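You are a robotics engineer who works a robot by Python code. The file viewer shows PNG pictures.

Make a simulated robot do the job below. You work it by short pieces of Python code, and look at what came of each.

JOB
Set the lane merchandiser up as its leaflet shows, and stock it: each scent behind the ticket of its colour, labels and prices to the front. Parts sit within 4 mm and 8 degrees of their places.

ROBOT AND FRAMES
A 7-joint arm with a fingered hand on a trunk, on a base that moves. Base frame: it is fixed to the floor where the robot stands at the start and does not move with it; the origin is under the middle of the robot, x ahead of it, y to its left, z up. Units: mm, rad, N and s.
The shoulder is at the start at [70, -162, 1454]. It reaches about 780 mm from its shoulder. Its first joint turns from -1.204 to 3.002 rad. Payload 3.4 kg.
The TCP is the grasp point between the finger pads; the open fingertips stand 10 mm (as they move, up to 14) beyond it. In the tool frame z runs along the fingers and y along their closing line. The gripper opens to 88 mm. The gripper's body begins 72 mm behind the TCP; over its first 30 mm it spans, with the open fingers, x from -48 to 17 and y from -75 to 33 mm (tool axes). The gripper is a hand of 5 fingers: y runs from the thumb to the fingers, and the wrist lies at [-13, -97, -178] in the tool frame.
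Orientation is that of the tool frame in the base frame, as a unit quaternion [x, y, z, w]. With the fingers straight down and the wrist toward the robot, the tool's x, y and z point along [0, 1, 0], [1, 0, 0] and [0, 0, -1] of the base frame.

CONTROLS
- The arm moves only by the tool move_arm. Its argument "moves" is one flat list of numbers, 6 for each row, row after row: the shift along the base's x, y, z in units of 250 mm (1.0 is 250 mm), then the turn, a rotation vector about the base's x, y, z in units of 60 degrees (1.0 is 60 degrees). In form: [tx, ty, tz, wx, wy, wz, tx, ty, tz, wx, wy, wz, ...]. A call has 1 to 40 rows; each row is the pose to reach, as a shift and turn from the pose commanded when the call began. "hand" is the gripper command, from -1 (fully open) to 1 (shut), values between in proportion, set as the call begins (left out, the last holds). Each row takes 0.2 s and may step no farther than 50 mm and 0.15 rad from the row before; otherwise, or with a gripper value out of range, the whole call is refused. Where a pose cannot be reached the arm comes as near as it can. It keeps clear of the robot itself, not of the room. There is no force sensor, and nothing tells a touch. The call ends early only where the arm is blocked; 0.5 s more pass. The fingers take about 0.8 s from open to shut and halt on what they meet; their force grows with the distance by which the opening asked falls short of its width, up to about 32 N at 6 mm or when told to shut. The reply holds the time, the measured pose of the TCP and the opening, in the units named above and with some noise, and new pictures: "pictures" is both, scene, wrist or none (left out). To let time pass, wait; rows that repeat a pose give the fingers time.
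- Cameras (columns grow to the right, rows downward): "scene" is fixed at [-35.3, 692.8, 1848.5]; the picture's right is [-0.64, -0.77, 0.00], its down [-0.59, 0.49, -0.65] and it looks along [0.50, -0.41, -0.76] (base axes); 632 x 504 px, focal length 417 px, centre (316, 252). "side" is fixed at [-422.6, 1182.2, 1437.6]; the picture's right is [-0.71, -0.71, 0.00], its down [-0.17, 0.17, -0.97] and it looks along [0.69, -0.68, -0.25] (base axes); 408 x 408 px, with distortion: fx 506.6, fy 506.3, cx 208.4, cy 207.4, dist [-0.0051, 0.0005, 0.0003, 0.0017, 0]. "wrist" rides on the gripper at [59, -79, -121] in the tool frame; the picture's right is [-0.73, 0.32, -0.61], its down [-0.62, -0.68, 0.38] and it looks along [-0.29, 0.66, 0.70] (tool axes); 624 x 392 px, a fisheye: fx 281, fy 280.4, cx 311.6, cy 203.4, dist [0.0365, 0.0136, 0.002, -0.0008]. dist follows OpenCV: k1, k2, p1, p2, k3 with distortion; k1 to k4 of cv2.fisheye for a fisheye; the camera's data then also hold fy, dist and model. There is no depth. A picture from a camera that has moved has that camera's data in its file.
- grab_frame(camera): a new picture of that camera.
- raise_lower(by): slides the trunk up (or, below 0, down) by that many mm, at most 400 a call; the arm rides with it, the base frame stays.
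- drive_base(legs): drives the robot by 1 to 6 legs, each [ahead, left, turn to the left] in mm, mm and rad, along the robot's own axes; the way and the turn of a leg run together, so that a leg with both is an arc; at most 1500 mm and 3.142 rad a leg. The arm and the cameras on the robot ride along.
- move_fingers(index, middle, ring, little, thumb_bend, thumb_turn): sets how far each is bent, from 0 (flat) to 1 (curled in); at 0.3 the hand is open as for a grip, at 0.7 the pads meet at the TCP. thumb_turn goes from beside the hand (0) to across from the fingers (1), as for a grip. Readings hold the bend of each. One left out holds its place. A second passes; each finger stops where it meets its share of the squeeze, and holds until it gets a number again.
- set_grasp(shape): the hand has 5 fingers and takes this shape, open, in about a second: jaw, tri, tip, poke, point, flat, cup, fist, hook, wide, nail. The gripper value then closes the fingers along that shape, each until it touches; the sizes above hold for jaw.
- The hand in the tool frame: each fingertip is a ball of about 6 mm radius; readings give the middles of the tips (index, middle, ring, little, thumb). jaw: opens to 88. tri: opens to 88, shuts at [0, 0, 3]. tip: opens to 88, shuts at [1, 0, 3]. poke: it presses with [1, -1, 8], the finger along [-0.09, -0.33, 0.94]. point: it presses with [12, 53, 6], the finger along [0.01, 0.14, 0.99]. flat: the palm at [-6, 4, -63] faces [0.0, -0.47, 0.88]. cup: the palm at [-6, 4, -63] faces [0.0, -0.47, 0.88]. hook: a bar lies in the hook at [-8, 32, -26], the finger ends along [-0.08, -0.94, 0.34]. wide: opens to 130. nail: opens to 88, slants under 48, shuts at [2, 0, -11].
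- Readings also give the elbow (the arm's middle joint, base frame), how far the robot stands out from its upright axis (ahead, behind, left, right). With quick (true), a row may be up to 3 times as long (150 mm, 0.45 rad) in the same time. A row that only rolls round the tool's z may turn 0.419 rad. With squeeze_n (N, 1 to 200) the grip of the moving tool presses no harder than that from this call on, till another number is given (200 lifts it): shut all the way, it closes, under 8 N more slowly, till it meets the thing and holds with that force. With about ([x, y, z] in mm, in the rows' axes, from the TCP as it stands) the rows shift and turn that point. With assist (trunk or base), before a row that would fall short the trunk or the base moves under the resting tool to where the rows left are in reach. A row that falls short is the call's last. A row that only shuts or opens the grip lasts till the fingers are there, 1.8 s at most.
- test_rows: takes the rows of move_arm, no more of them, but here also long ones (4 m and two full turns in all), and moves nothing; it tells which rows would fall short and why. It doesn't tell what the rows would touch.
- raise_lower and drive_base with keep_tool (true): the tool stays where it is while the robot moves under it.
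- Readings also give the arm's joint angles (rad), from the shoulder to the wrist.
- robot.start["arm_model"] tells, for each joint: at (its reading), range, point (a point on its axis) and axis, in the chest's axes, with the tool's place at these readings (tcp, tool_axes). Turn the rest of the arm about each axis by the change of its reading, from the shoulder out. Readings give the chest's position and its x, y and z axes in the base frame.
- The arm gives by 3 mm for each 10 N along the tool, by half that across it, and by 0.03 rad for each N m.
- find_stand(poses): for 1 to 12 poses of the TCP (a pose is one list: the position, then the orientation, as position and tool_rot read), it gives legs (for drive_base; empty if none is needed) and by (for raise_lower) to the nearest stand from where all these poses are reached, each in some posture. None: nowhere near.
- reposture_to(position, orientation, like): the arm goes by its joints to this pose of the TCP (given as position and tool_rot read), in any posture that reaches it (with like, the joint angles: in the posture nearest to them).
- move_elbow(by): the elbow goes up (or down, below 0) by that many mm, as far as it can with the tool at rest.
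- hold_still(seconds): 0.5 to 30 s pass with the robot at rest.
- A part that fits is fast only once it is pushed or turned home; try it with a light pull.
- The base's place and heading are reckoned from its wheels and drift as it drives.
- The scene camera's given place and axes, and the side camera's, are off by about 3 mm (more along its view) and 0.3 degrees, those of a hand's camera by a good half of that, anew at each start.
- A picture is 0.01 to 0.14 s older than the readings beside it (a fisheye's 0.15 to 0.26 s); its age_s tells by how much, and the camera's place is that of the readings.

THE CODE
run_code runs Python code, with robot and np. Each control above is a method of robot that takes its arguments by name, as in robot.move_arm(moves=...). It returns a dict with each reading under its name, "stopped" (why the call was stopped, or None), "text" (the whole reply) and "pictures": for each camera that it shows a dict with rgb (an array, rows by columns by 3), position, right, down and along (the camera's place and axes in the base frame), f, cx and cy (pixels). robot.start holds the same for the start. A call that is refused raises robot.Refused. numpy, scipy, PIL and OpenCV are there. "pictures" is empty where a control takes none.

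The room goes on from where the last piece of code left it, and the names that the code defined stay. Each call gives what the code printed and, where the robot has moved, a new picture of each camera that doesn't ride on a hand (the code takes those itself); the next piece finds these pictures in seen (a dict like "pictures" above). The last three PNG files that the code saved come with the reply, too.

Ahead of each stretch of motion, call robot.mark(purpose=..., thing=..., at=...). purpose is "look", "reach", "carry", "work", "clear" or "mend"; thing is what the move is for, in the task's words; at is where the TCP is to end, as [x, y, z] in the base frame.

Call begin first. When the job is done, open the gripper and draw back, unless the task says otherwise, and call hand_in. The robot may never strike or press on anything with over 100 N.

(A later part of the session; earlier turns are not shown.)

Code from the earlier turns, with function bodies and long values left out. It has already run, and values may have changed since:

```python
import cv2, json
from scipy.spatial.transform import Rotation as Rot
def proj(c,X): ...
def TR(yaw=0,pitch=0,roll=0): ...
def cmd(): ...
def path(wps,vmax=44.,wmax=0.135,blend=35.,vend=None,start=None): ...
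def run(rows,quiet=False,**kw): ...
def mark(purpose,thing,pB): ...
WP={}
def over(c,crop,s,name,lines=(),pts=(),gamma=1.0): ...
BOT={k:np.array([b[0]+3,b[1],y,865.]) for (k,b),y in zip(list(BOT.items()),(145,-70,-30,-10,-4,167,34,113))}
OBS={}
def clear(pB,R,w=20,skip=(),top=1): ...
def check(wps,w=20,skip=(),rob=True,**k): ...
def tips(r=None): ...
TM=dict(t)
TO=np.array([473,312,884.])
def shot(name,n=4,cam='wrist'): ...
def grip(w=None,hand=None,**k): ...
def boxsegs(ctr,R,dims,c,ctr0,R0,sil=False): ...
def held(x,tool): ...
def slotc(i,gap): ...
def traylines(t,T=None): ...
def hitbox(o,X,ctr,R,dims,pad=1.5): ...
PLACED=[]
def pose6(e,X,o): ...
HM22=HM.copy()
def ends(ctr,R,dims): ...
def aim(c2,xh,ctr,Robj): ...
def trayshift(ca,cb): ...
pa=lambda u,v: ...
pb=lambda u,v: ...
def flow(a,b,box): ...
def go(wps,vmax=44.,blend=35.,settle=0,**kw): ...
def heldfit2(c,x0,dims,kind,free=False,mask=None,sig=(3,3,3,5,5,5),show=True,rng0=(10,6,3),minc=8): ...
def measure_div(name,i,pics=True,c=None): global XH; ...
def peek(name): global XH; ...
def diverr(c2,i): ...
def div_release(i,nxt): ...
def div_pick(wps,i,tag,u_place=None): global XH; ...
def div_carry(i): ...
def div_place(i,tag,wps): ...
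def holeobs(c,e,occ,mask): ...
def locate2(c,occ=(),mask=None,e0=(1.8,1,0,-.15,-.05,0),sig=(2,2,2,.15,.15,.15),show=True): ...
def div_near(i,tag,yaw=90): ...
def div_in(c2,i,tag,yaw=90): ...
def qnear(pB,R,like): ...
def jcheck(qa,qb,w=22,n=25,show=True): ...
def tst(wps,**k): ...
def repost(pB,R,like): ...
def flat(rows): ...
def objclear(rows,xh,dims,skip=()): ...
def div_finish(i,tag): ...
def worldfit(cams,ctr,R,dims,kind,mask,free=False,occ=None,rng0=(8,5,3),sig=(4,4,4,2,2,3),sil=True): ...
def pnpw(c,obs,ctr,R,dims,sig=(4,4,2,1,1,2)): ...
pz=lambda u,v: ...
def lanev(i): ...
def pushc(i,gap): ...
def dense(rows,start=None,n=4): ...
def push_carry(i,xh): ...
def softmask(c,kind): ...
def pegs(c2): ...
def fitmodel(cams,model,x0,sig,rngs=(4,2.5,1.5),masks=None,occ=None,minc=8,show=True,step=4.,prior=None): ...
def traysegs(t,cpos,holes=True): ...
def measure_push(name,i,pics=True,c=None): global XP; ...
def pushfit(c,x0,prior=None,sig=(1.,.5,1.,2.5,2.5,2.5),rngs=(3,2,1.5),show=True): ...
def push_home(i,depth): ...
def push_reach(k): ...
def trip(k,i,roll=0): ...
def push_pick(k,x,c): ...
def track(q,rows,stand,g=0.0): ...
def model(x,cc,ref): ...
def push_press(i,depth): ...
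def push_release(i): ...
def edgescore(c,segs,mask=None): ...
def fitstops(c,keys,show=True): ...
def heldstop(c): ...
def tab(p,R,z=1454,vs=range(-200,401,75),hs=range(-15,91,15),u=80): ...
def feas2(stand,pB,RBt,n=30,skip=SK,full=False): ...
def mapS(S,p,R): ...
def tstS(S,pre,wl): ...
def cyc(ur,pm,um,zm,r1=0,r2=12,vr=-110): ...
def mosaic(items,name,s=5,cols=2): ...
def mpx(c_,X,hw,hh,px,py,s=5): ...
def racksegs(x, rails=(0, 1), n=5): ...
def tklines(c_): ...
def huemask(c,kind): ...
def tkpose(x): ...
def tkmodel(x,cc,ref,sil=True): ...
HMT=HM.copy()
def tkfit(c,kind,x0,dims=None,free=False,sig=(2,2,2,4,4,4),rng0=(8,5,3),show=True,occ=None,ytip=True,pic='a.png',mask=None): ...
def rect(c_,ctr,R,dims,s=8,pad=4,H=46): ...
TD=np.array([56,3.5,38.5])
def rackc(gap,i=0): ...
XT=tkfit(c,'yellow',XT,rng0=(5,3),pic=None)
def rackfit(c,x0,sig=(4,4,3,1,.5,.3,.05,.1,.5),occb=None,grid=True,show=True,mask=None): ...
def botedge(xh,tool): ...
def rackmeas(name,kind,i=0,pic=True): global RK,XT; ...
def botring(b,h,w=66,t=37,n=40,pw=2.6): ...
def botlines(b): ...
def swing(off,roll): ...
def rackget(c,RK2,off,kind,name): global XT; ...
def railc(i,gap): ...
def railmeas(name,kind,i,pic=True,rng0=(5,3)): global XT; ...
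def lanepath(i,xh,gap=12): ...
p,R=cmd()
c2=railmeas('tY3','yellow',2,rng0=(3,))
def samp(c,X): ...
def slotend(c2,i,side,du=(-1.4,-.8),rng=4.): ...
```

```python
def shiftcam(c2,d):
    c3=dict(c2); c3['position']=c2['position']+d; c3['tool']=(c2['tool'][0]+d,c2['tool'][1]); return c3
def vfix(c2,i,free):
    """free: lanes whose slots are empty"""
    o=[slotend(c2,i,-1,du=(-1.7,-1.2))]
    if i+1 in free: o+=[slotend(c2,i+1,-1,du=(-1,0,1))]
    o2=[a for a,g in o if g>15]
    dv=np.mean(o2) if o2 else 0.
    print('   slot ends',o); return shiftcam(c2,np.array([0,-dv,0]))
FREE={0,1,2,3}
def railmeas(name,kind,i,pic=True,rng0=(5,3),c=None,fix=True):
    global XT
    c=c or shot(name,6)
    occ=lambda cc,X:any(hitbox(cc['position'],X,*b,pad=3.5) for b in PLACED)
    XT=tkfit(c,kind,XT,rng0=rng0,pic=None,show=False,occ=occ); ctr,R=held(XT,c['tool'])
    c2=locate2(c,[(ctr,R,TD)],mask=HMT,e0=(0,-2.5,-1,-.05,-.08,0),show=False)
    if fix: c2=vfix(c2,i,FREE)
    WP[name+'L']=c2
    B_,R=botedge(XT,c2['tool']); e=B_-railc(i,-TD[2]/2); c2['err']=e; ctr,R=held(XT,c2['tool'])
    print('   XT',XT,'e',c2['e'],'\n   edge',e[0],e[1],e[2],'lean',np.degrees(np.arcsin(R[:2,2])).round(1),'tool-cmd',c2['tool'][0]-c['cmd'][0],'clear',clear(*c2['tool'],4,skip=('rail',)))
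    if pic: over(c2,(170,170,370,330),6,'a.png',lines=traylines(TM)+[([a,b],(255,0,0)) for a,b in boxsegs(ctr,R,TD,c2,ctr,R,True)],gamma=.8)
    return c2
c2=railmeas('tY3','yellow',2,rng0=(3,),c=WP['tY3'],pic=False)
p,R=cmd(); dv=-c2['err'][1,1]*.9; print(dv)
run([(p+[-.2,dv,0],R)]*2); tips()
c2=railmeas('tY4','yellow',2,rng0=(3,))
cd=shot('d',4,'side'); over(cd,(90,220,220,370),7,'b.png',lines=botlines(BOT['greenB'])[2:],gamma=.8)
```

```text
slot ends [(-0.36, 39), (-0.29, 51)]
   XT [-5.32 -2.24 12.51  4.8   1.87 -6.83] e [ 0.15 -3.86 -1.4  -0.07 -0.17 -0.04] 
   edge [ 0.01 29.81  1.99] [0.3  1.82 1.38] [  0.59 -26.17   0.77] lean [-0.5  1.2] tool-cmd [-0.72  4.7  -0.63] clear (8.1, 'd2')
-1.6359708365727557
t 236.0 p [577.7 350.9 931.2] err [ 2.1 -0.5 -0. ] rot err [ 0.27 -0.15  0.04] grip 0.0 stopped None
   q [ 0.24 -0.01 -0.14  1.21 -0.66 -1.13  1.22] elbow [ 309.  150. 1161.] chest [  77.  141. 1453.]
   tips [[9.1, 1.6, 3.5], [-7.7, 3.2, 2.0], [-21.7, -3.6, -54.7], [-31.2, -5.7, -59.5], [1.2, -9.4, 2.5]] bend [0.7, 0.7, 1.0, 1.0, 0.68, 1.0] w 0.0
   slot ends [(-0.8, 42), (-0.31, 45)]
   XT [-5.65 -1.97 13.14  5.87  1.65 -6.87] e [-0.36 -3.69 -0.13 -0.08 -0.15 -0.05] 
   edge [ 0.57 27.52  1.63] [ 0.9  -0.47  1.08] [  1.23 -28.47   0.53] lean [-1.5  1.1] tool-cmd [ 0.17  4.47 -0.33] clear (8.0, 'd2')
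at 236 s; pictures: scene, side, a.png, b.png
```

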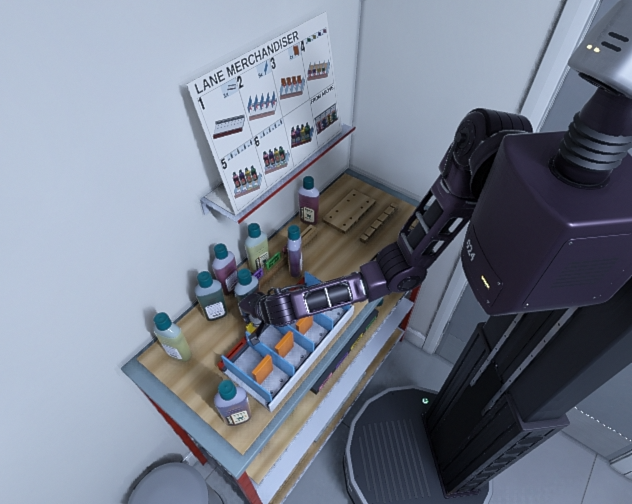

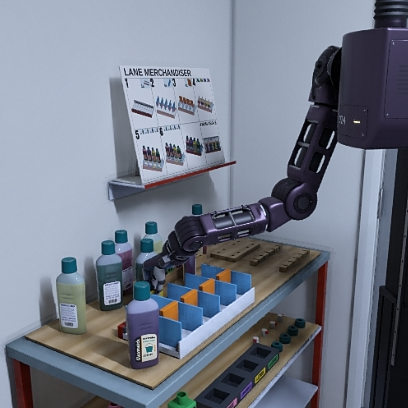

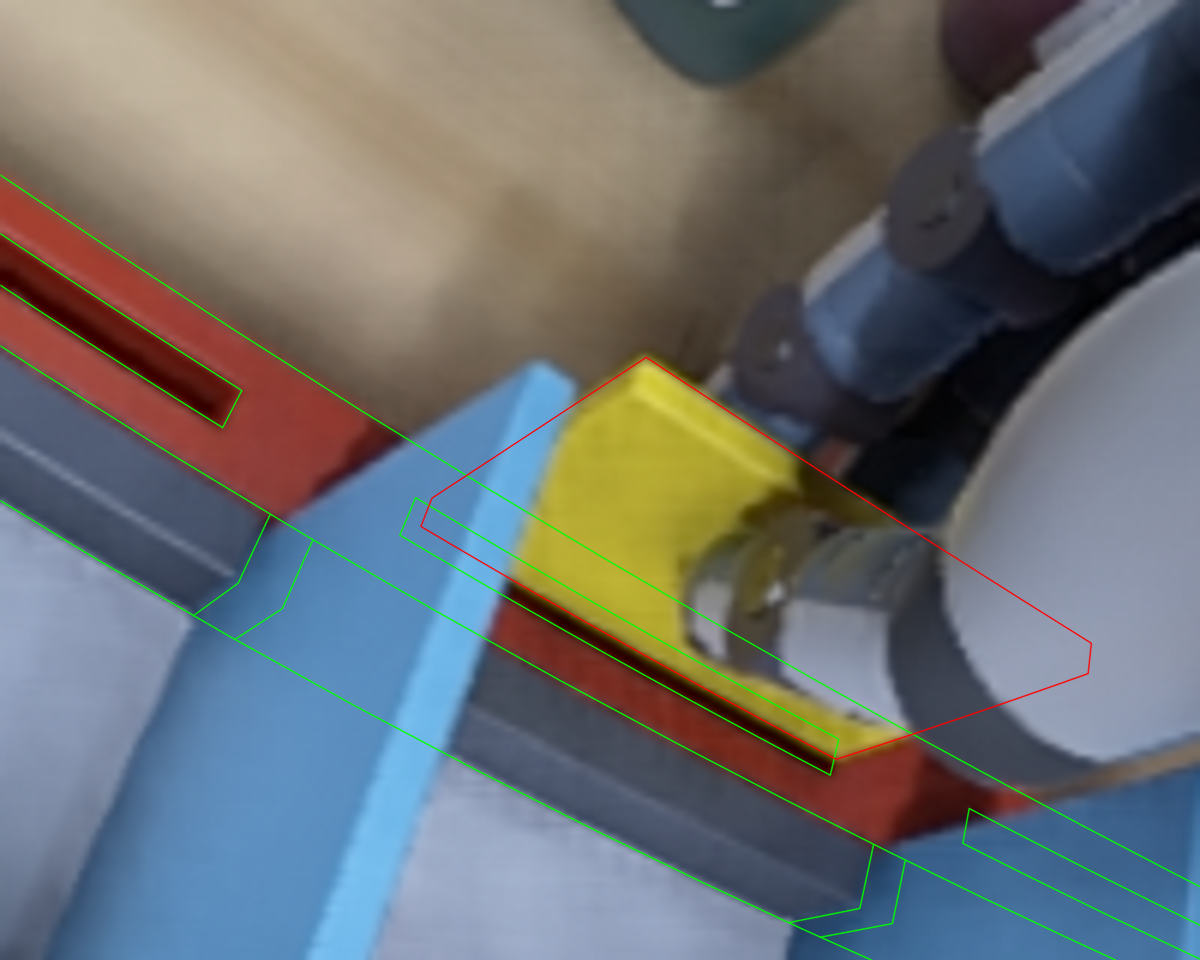

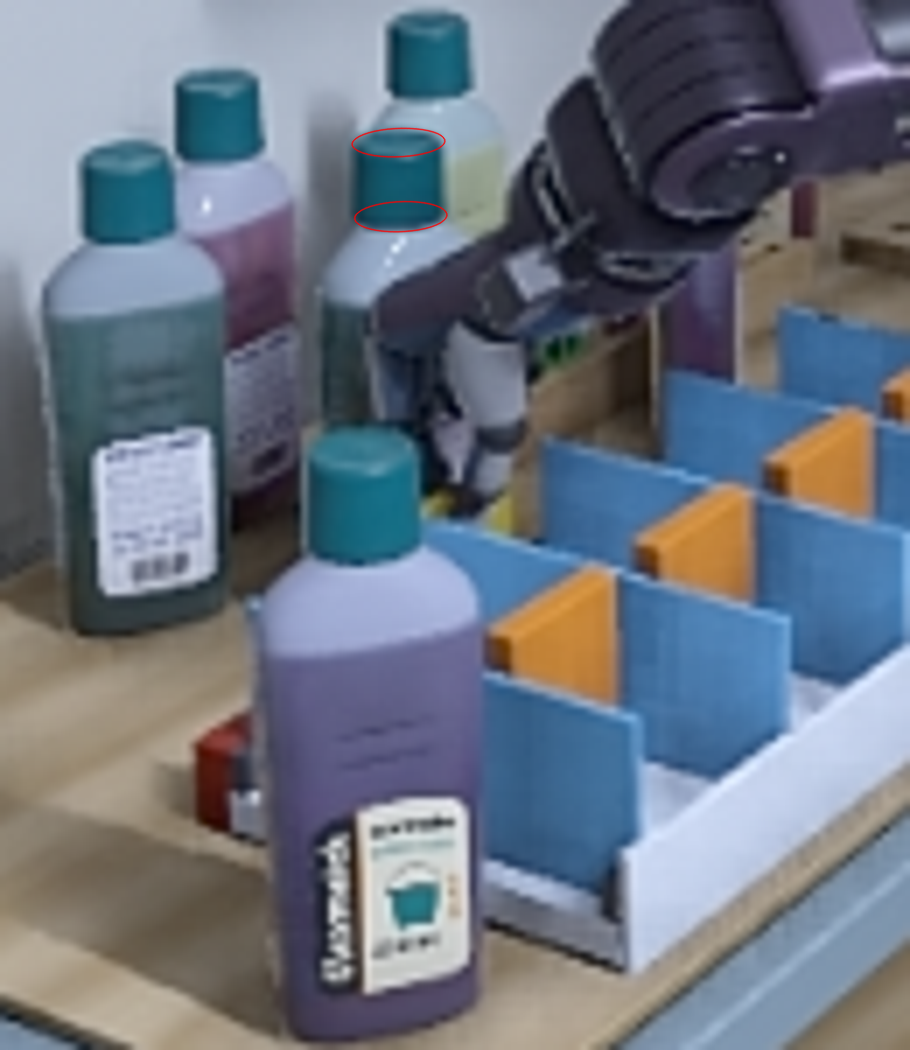

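```python
p,R=cmd(); p=p+[-.7,.1,0]
mark('work','ticket',p-[0,0,11])
run([(p-[0,0,d_],R) for d_ in (.7,2,3.5,5,5)]); tips()
c2=railmeas('tY5','yellow',2,rng0=(3,),fix=False)
```

```text
t 237.2 p [574.9 354.9 927.1] err [0.  3.4 0.9] rot err [ 0.27 -0.15  0.04] grip 0.0 stopped None
   q [ 0.25 -0.02 -0.14  1.19 -0.67 -1.12  1.23] elbow [ 304.  154. 1160.] chest [  79.  140. 1453.]
   tips [[9.1, 1.6, 3.5], [-7.7, 3.2, 2.0], [-21.7, -3.6, -54.7], [-31.2, -5.7, -59.5], [1.2, -9.4, 2.5]] bend [0.7, 0.7, 1.0, 1.0, 0.68, 1.0] w 0.0
   XT [-5.92 -1.57 12.34  4.16 -0.89 -8.35] e [ 0.89 -1.93 -1.93 -0.03 -0.15 -0.1 ] 
   edge [-1.18 26.44 -0.9 ] [-0.18 -1.53 -0.18] [  0.83 -29.5    0.55] lean [ 0.2 -1.5] tool-cmd [-1.14  4.46  2.6 ] clear (6.1, 'd2')
at 237 s; pictures: scene, side, a.png
```

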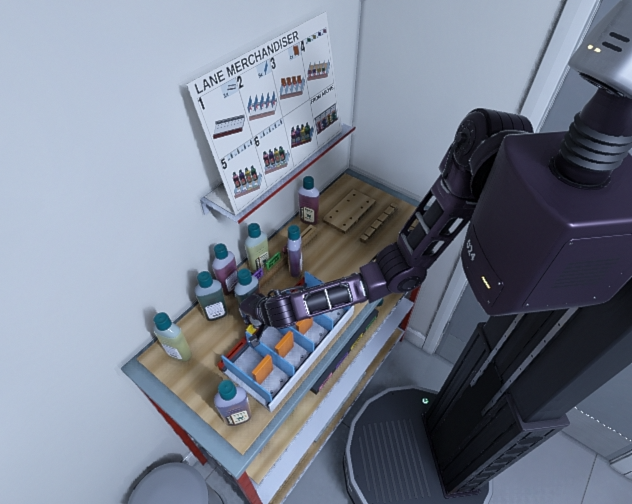

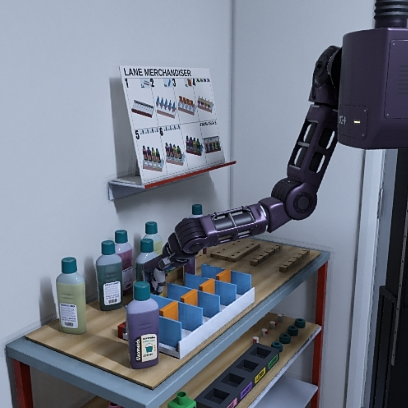

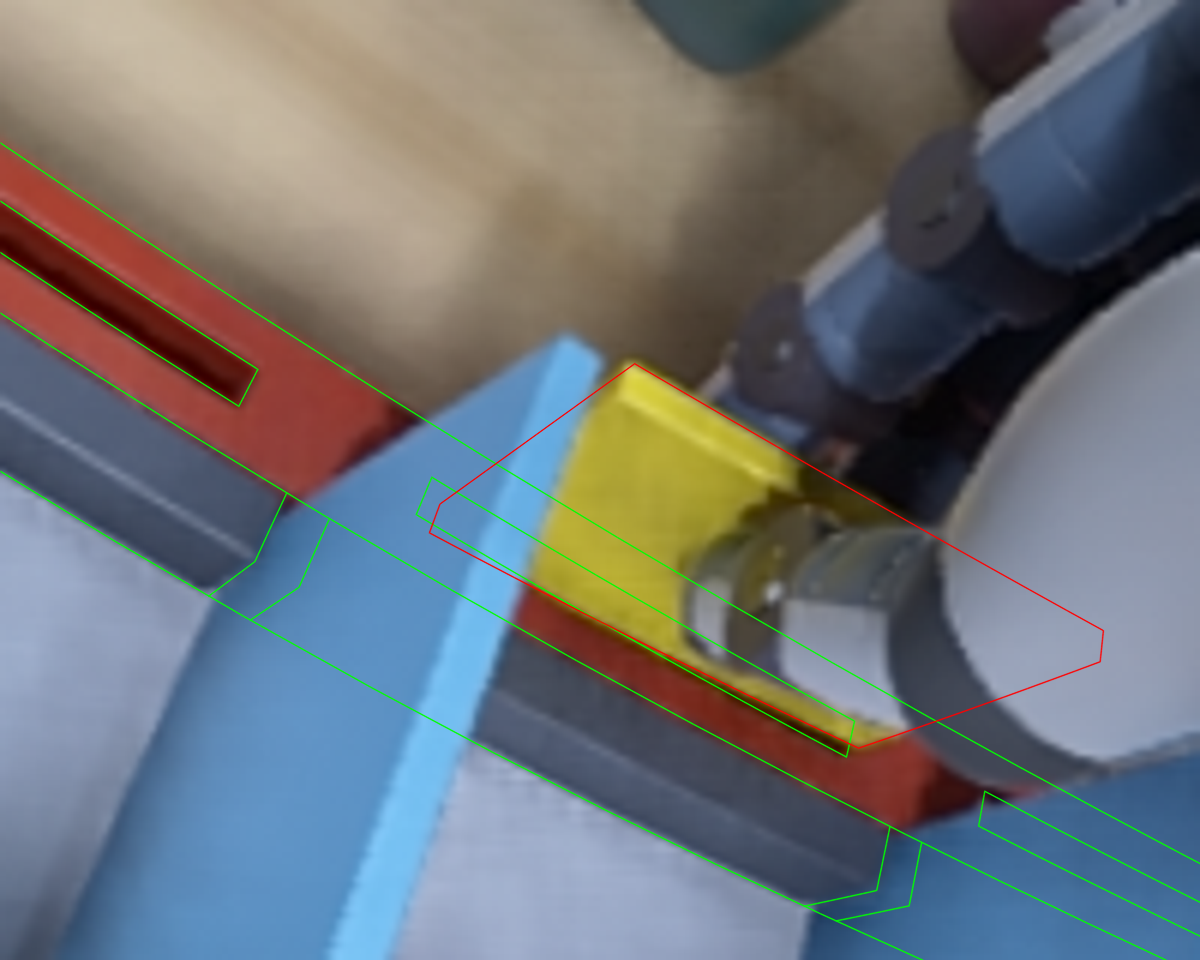

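```python
p,R=cmd(); Rz=lambda a:Rot.from_euler('z',a,degrees=True).as_matrix()
run([(p+[-.1,1.2,.3],Rz(-.5)@R),(p+[-.2,2.6,.3],Rz(-1)@R),(p+[-.2,2.6,.3],Rz(-1)@R)]); tips()
c2=railmeas('tY6','yellow',2,rng0=(3,),fix=False)
```

```text
t 237.9 p [573.6 355.  927.5] err [-1.1  0.9  1. ] rot err [0.26 0.09 0.07] grip 0.0 stopped None
   q [ 0.26 -0.02 -0.14  1.16 -0.68 -1.12  1.25] elbow [ 304.  157. 1162.] chest [  79.  140. 1453.]
   tips [[9.1, 1.6, 3.5], [-7.7, 3.2, 2.0], [-21.7, -3.6, -54.7], [-31.2, -5.7, -59.5], [1.2, -9.4, 2.5]] bend [0.7, 0.7, 1.0, 1.0, 0.68, 1.0] w 0.0
   XT [-6.36 -1.69 12.19  3.15 -2.82 -6.68] e [ 0.58 -1.99 -0.25  0.06 -0.16 -0.3 ] 
   edge [ 0.15 26.7  -3.2 ] [-0.01 -1.24 -1.43] [ -0.17 -29.19   0.35] lean [ 0.9 -3.6] tool-cmd [-0.72  3.32  0.84] clear (6.6, 'd2')
at 238 s; pictures: scene, side, a.png
```

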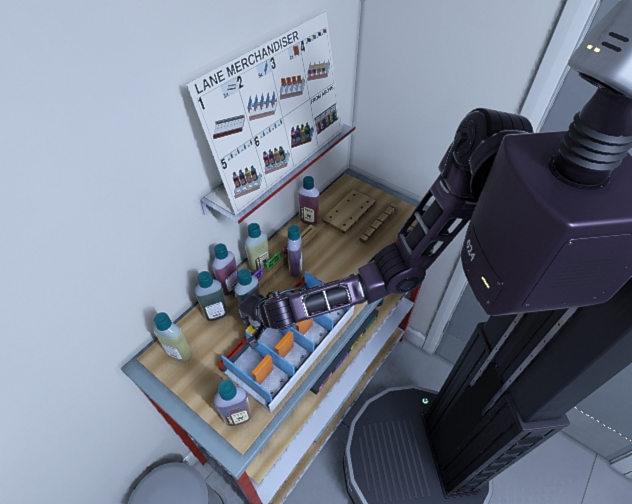

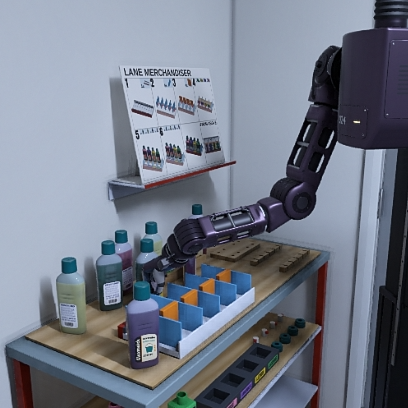

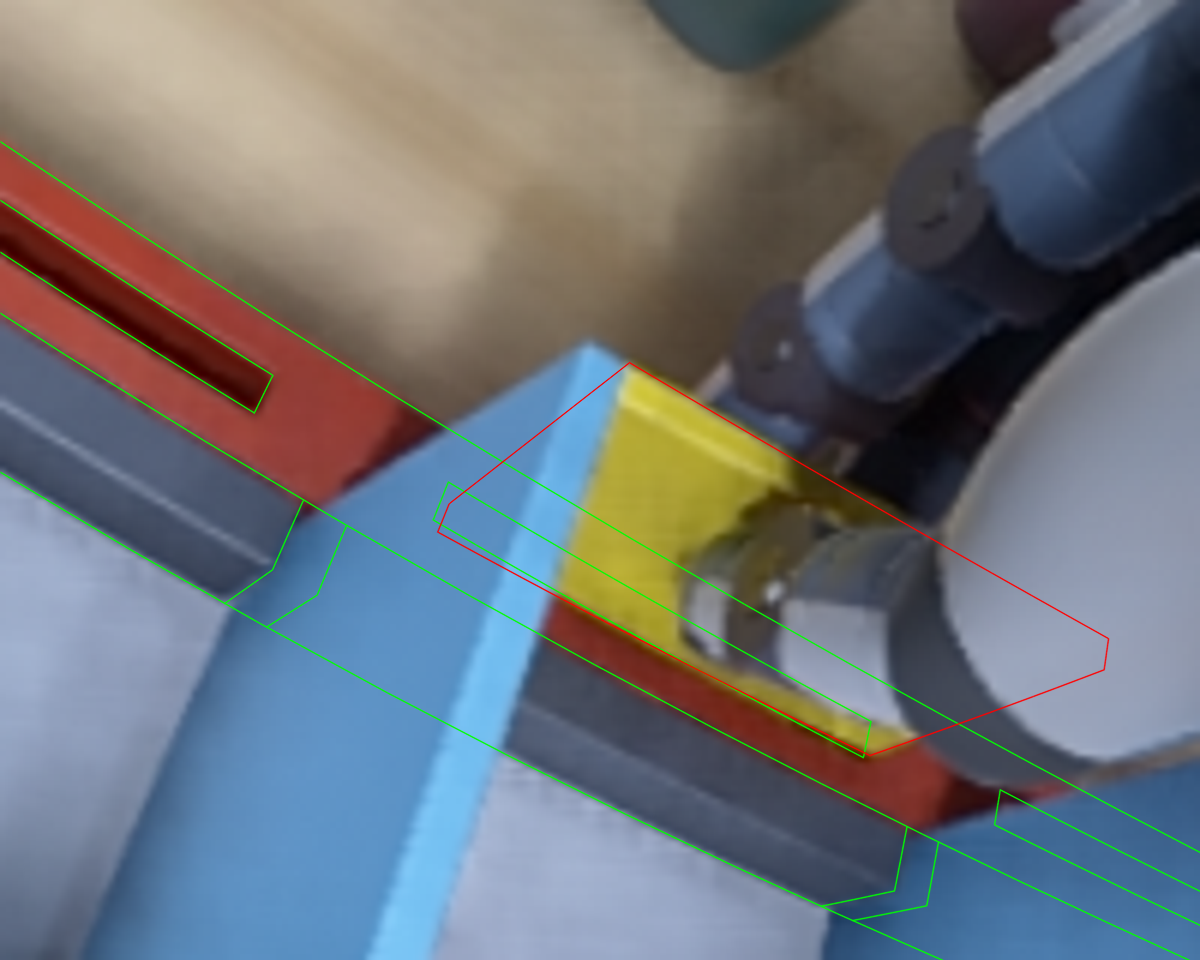

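```python
p,R=cmd()
mark('mend','ticket',p+[0,1.5,-9])
run([(p+[0,0,2.2],R),(p+[0,1.2,2.6],R),(p+[0,1.2,2.6],R)]); tips()
c2=railmeas('tY7','yellow',2,rng0=(3,),fix=False)
```

```text
t 238.7 p [575.2 356.4 929.4] err [0.5 1.1 0.3] rot err [0.26 0.09 0.07] grip 0.0 stopped None
   q [ 0.26 -0.03 -0.14  1.18 -0.68 -1.13  1.24] elbow [ 304.  157. 1162.] chest [  77.  141. 1454.]
   tips [[9.1, 1.6, 3.5], [-7.8, 5.3, 2.8], [-21.7, -3.6, -54.7], [-31.2, -5.7, -59.5], [1.2, -9.4, 2.5]] bend [0.7, 0.7, 1.0, 1.0, 0.68, 1.0] w 0.0
   XT [-6.22 -2.   12.37  4.6   1.15 -8.26] e [-0.39 -1.52 -0.02 -0.08 -0.17 -0.03] 
   edge [-1.02 28.7  -0.34] [-0.44  0.71 -0.56] [  0.13 -27.28  -0.79] lean [-0.4  0.5] tool-cmd [-0.4   2.5  -0.64] clear (6.9, 'd2')
at 239 s; pictures: scene, side, a.png
```

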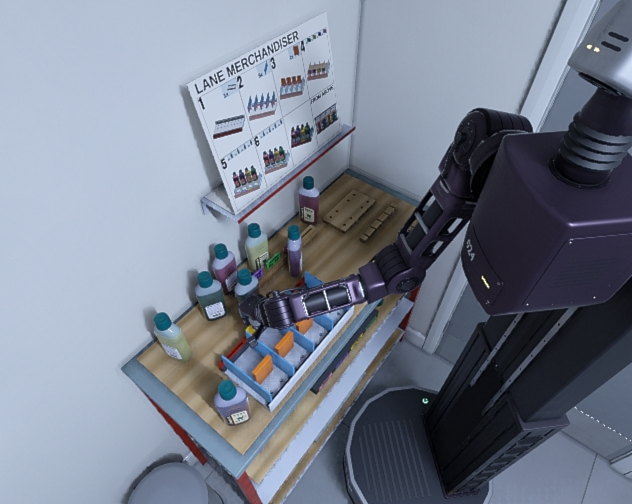

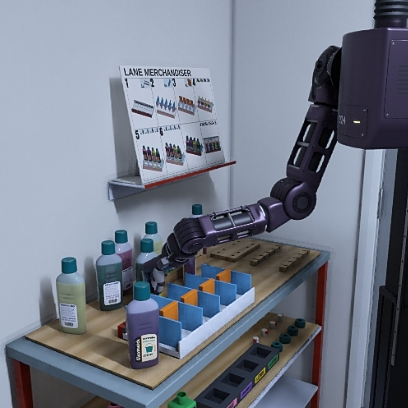

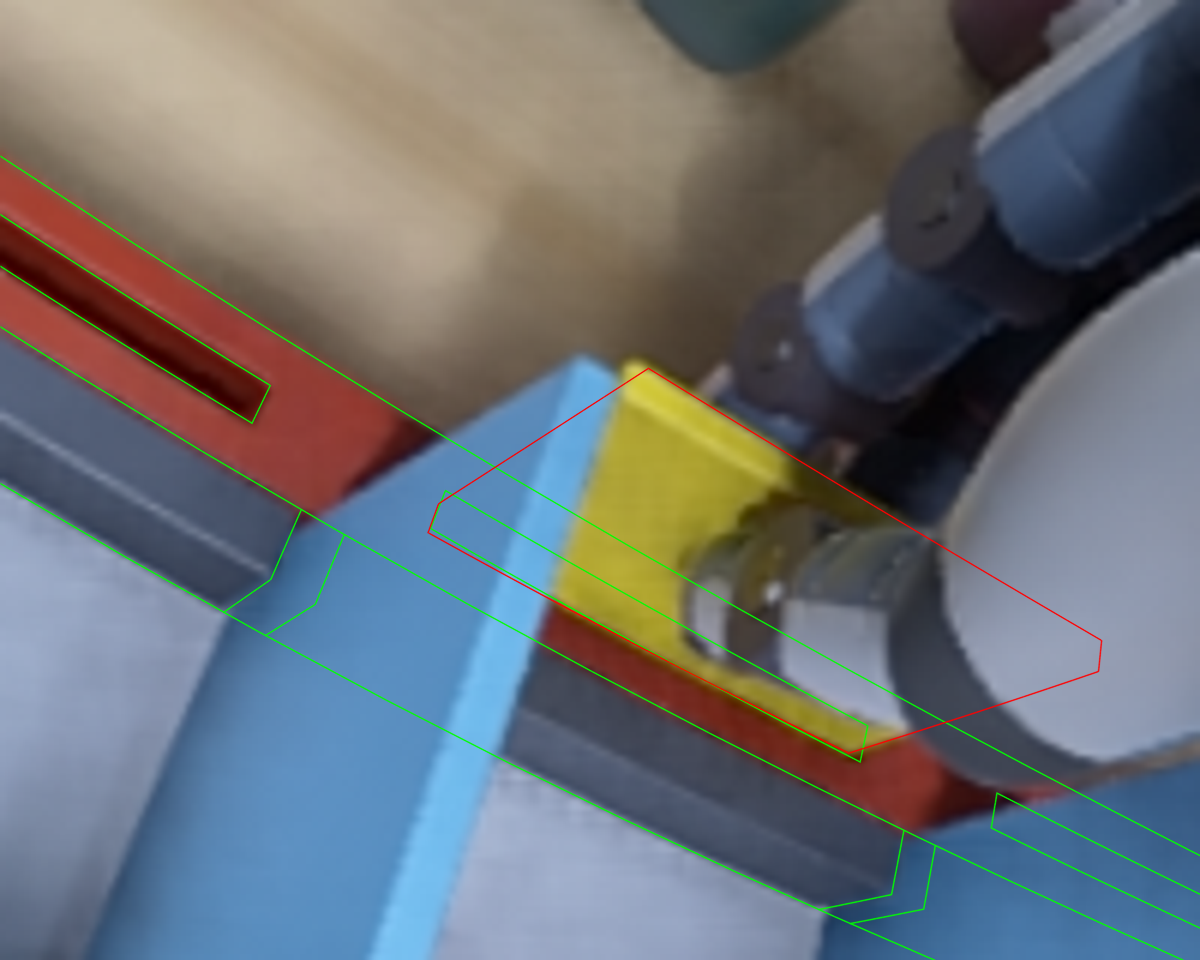

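```python
p,R=cmd()
mark('work','ticket',p+[0,0,-10])
run([(p-[0,0,d_],R) for d_ in (2,4.5,7,7)]); tips()
XT=XT+[0,0,0,0,-2,0]
c2=railmeas('tY8','yellow',2,rng0=(3,),fix=False)
```

```text
t 239.6 p [574.6 355.9 923. ] err [-0.1  0.6  0.9] rot err [0.26 0.09 0.07] grip 0.0 stopped None
   q [ 0.26 -0.03 -0.14  1.14 -0.69 -1.11  1.26] elbow [ 307.  162. 1163.] chest [  78.  141. 1454.]
   tips [[9.1, 1.6, 3.5], [-7.8, 5.3, 2.8], [-21.7, -3.6, -54.7], [-31.2, -5.7, -59.5], [-0.1, -8.9, 3.2]] bend [0.7, 0.7, 1.0, 1.0, 0.68, 1.0] w 0.0
   XT [-6.98 -1.04 11.57 -0.48 -0.92 -6.65] e [ 0.92 -2.25 -3.36 -0.05 -0.12 -0.1 ] 
   edge [ 1.33 27.44 -4.23] [ 1.05 -0.54 -3.34] [  0.77 -28.53  -2.45] lean [ 4.6 -1.9] tool-cmd [-1.41  2.88  2.63] clear (6.2, 'd2')
at 240 s; pictures: scene, side, a.png
```

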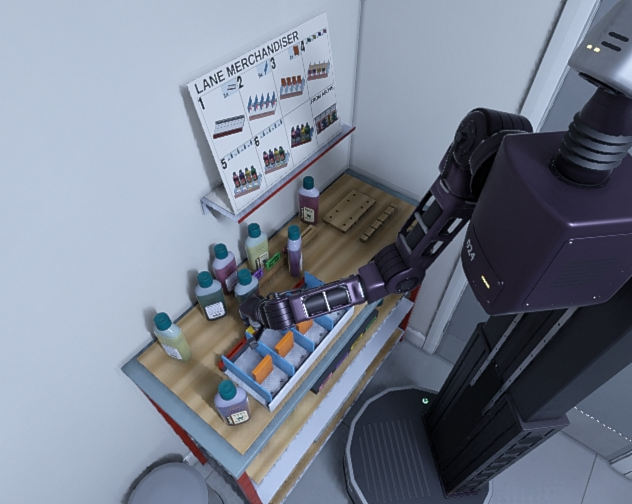

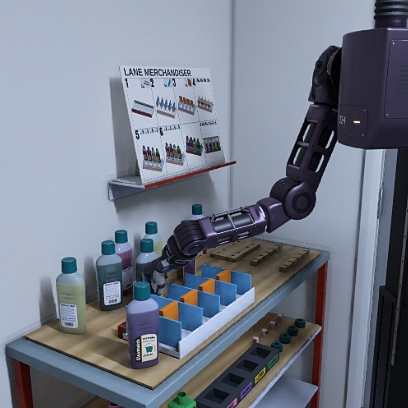

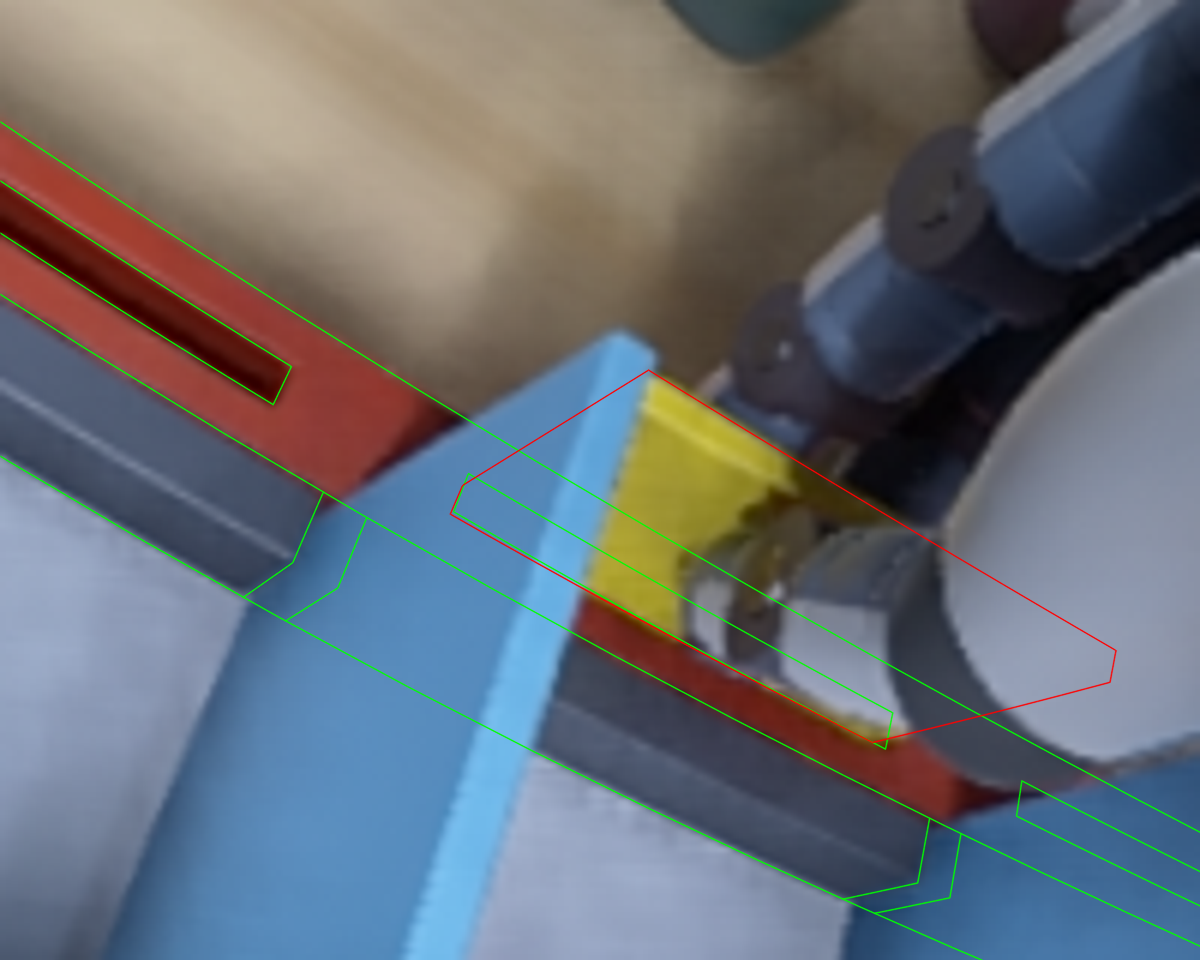

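```python
p,R=cmd()
run([(p-[0,0,d_],R) for d_ in (2.5,5,7,7)]); tips()
c=shot('tY9',4); c9=locate2(c,[held(XT,c['tool'])+(TD,)],mask=HMT,e0=(0,-2.5,-1,-.05,-.08,0),show=False); print(c9['tool'][0],c9['tool'][0]-c['cmd'][0])
mark('clear','ticket',p+[-8,0,45]); grip(16)
c=shot('tY10',4); c10=locate2(c,[held(XT,c['tool'])+(TD,)],mask=HM22,e0=(0,-2.5,-1,-.05,-.08,0),show=False)
ctr=railc(2,-10)
for cc,n in ((c9,'a'),(c10,'b')): over(cc,(200,170,370,330),6,n+'.png',lines=traylines(TM)+[([a,b],(255,0,0)) for a,b in boxsegs(ctr,TR(0),TD,cc,ctr,TR(0),True)],gamma=.8)
```

```text
t 240.5 p [575.6 355.8 918.2] err [0.9 0.4 3.1] rot err [ 0.39 -0.1   0.24] grip 0.0 stopped None
   q [ 0.27 -0.03 -0.14  1.11 -0.7  -1.09  1.28] elbow [ 309.  163. 1167.] chest [  77.  140. 1454.]
   tips [[9.1, 1.6, 3.5], [-7.8, 5.3, 2.8], [-21.7, -3.6, -54.7], [-31.2, -5.7, -59.5], [-0.1, -8.9, 3.2]] bend [0.7, 0.7, 1.0, 1.0, 0.68, 1.0] w 0.0
[574.37 357.82 918.56] [-0.33  2.51  3.49]
   tips [[8.1, 14.0, 3.2], [-7.7, 14.1, 3.9], [-21.5, -4.7, -48.0], [-29.9, -6.9, -52.1], [0.7, -14.8, 3.6]] bend [0.62, 0.62, 0.97, 0.97, 0.63, 1.0] w 15.4
at 242 s; pictures: scene, side, a.png, b.png
```

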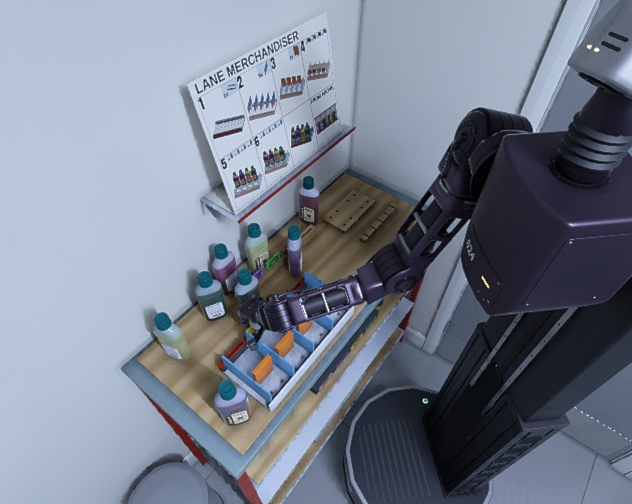

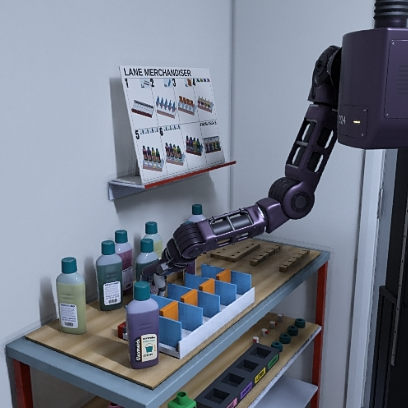

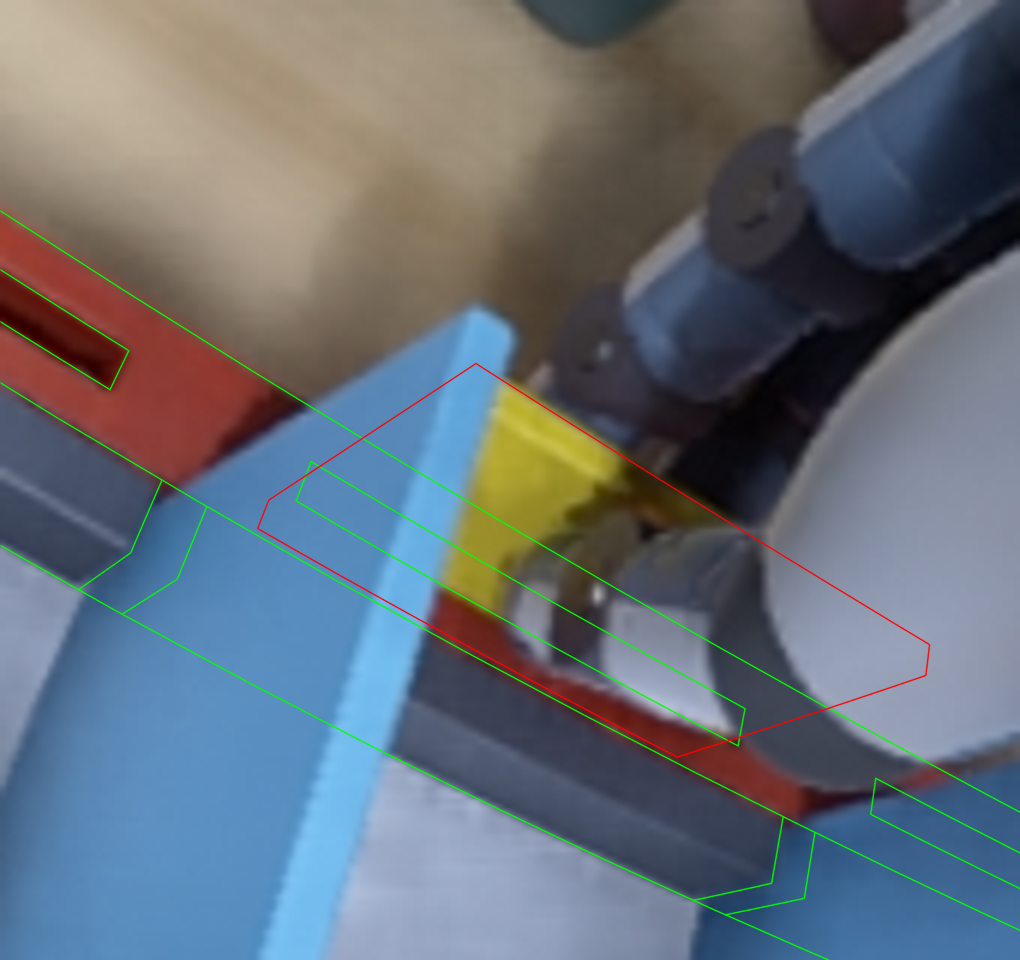

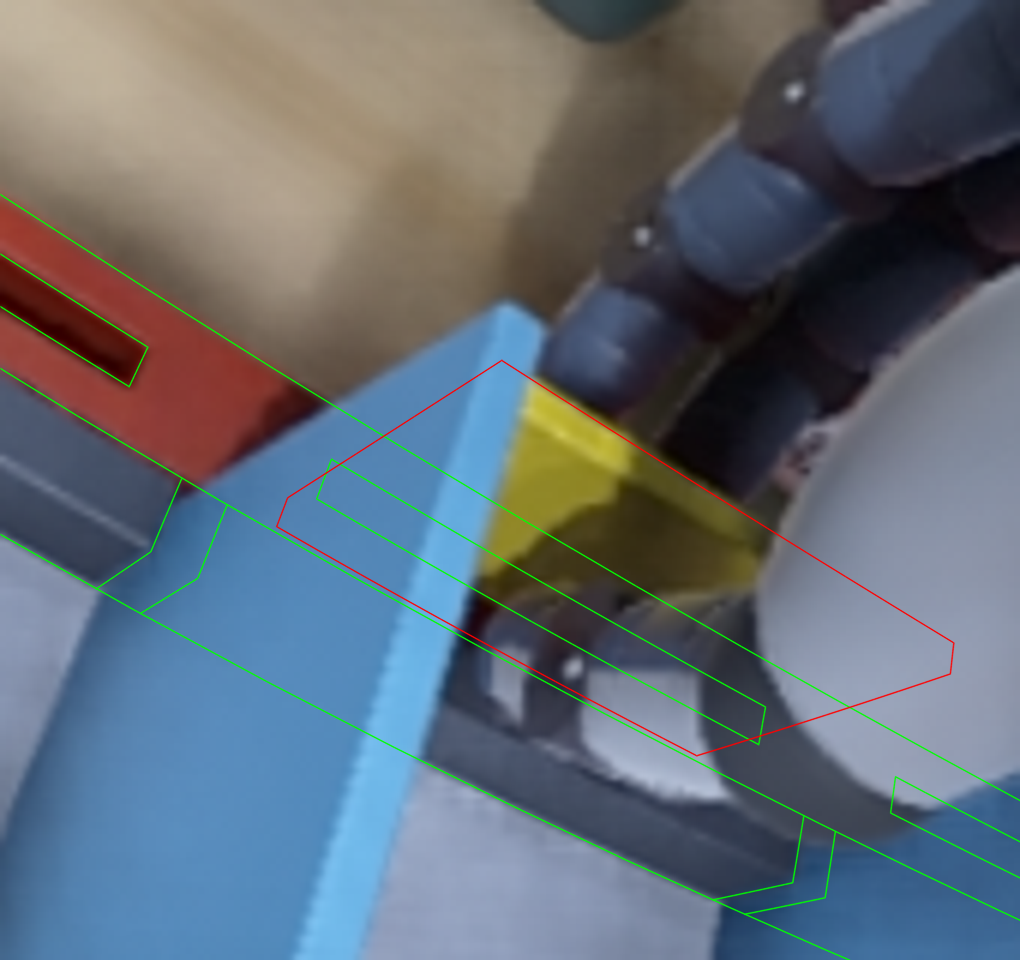

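```python
FREE.discard(2); TKP=[(railc(2,-10),TR(0),TD)]; PLACED.append(TKP[0]); OBS['r2']=((571,lanev(2)-28,897),(575,lanev(2)+28,926))
TK={'pink':[677.2,85.2],'green':[675.8,160.8],'purple':[674.5,236.4]}
def tkgrasp(k,off,pi,ro,du=0.): return np.array([TK[k][0]+du,TK[k][1]+off,920.5]),TR(-1,pi,ro)
for k in TK:
    res=[]
    for off in (-14,-7,0,7,14):
        for pi in (0,8,14,20,26):
            for ro in range(-35,31,5):
                p,R=tkgrasp(k,off,pi,ro)
                cl=min(clear(p+[0,0,dz],R,16,skip=('t'+k,'holder'))for dz in (0,20,38))
                res.append((round(min(cl[0],12)-.08*pi-.04*abs(ro)-.05*abs(off),1),off,pi,ro,cl))
    print(k); [print('  ',r_) for r_ in sorted(res,reverse=True)[:5]]
```

```text
pink
   (10.8, -7, 0, 20, (13.2, 'purpleB'))
   (10.7, -7, 0, 25, (13.1, 'purpleB'))
   (10.5, -7, 0, 30, (13.0, 'purpleB'))
   (10.5, -14, 0, 20, (18.7, 'purpleB'))
   (10.5, -14, 0, 15, (11.8, 'purpleB'))
green
   (-3.1, 14, 26, -20, (0.5, 'yellowB'))
   (-3.3, 14, 26, -25, (0.5, 'yellowB'))
   (-3.4, 14, 20, -30, (0.1, 'yellowB'))
   (-3.5, 14, 20, -25, (-0.2, 'yellowB'))
   (-3.6, 14, 20, -20, (-0.5, 'yellowB'))
purple
   (9.4, 7, 26, 5, (12.4, 'tgreen'))
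   (8.8, 14, 26, 10, (12.6, 'yellowB'))
   (8.1, 7, 26, 10, (10.9, 'yellowB'))
   (8.0, 7, 20, 0, (9.9, 'greenB'))
   (7.5, 14, 20, 5, (10.0, 'greenB'))
at 242 s; pictures: none, as the robot has not moved
```

```python
pg,Rg=tkgrasp('purple',6,22,2); p,R=cmd()
wps=[(p+[0,0,30],R,18),(p+[-14,0,62],TR(3,8,0),30),([545,300,1003],TR(0,14,2)),([575,245,992],TR(-1,20,2)),([630,243,965],Rg),(pg+[-8,0,33],Rg,25)]
check(wps,w=16,blend=14,skip=('r2',),rob=False)
for rw in path(wps,blend=14): print(np.round(rw[0]),clear(*rw,16),end='; ')
r,rows=tst(wps+[(pg,Rg)],blend=14); print(len(rows),r['text'].split('\n')[0])
```

```text
rows 11 marg 0.23 j 6 q2min -0.03 qend [ 0.06  0.23 -0.04  1.34 -0.73 -0.78  1.29] hand (11.7, 'd2') arm 130
[575. 355. 931.] (4.2, 'r2'); [573. 355. 946.] (14.0, 'greenB'); [567. 355. 962.] (18.4, 'greenB'); [560. 352. 977.] (24.3, 'greenB'); [550. 316. 995.] (37.4, 'greenB'); [557. 279. 999.] (31.7, 'greenB'); [580. 246. 989.] (26.1, 'greenB'); [611. 244. 974.] (15.3, 'greenB'); [633. 243. 964.] (18.2, 'greenB'); [656. 243. 957.] (17.4, 'greenB'); [666. 242. 954.] (15.7, 'greenB'); 12 every row is in reach
at 242 s; pictures: scene, side
```

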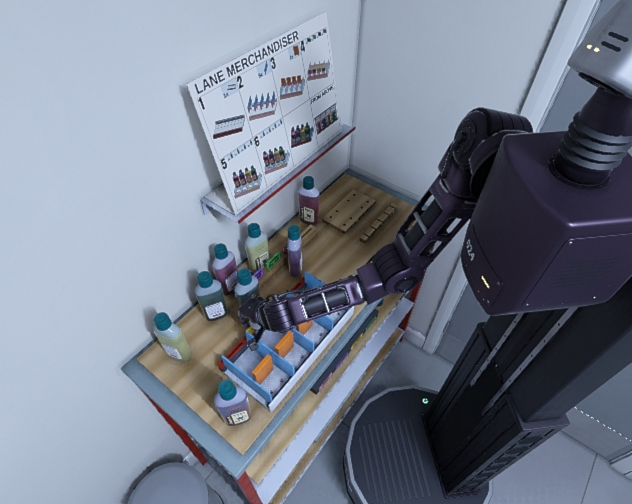

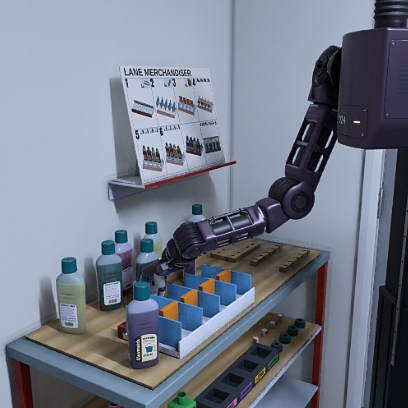

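```python
def tkhover(name,k):
    c=shot(name,6); x0=np.array([TK[k][0],TK[k][1],928,-.5,0,56,3.5,28.3])
    sig=[3,3,.7,.5,1.5,.05,.05,.3]
    G=[x0+[a,b,0,0,0,0,0,0] for a in np.arange(-5,5.1,1) for b in np.arange(-5,5.1,1)]
    hm=huemask(c,k); x=max(G,key=lambda y:edgescore(hm,tkmodel(y,c,y),HM22))
    x=fitmodel([hm],tkmodel,x,sig,rngs=(3,2),masks=[HM22],minc=30,step=2.5,show=False,prior=x0)
    x=fitmodel([c],tkmodel,x,sig,rngs=(1.5,1.25),masks=[HM22],step=2.5,prior=x0)
    L=[[s[0],s[1]] for s in tkmodel(x,c,x,False)]+[(l,(255,255,0)) for b in ('yellowB','greenB','purpleB') for l in botlines(BOT[b])]
    over(c,(130,110,400,340),4.5,'a.png',lines=L,gamma=.75); print(x,'tool',c['tool'][0],'cmd',c['cmd'][0]); return c,x
mark('reach','ticket',pg)
r=go(wps,blend=14,settle=2)
c,x=tkhover('hP','purple')
```

```text
t 244.6 p [667.4 242.3 951.9] err [ 0.9 -0.1 -1.6] rot err [0.12 0.03 0.1 ] grip 15.4 stopped None
   q [ 0.07  0.27 -0.1   1.32 -0.72 -0.8   1.35] elbow [ 332.   52. 1160.] chest [  78.  141. 1454.]
   fit n [54] med|r| [0.11] sd [0.59 0.24 0.48 0.23 0.75 0.05 0.05 0.25]
[676.27 235.86 928.    -0.17   0.63  56.     3.5   28.45] tool [667.68 241.78 951.62] cmd [666.5 242.4 953.5]
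at 245 s; pictures: scene, side, a.png
```

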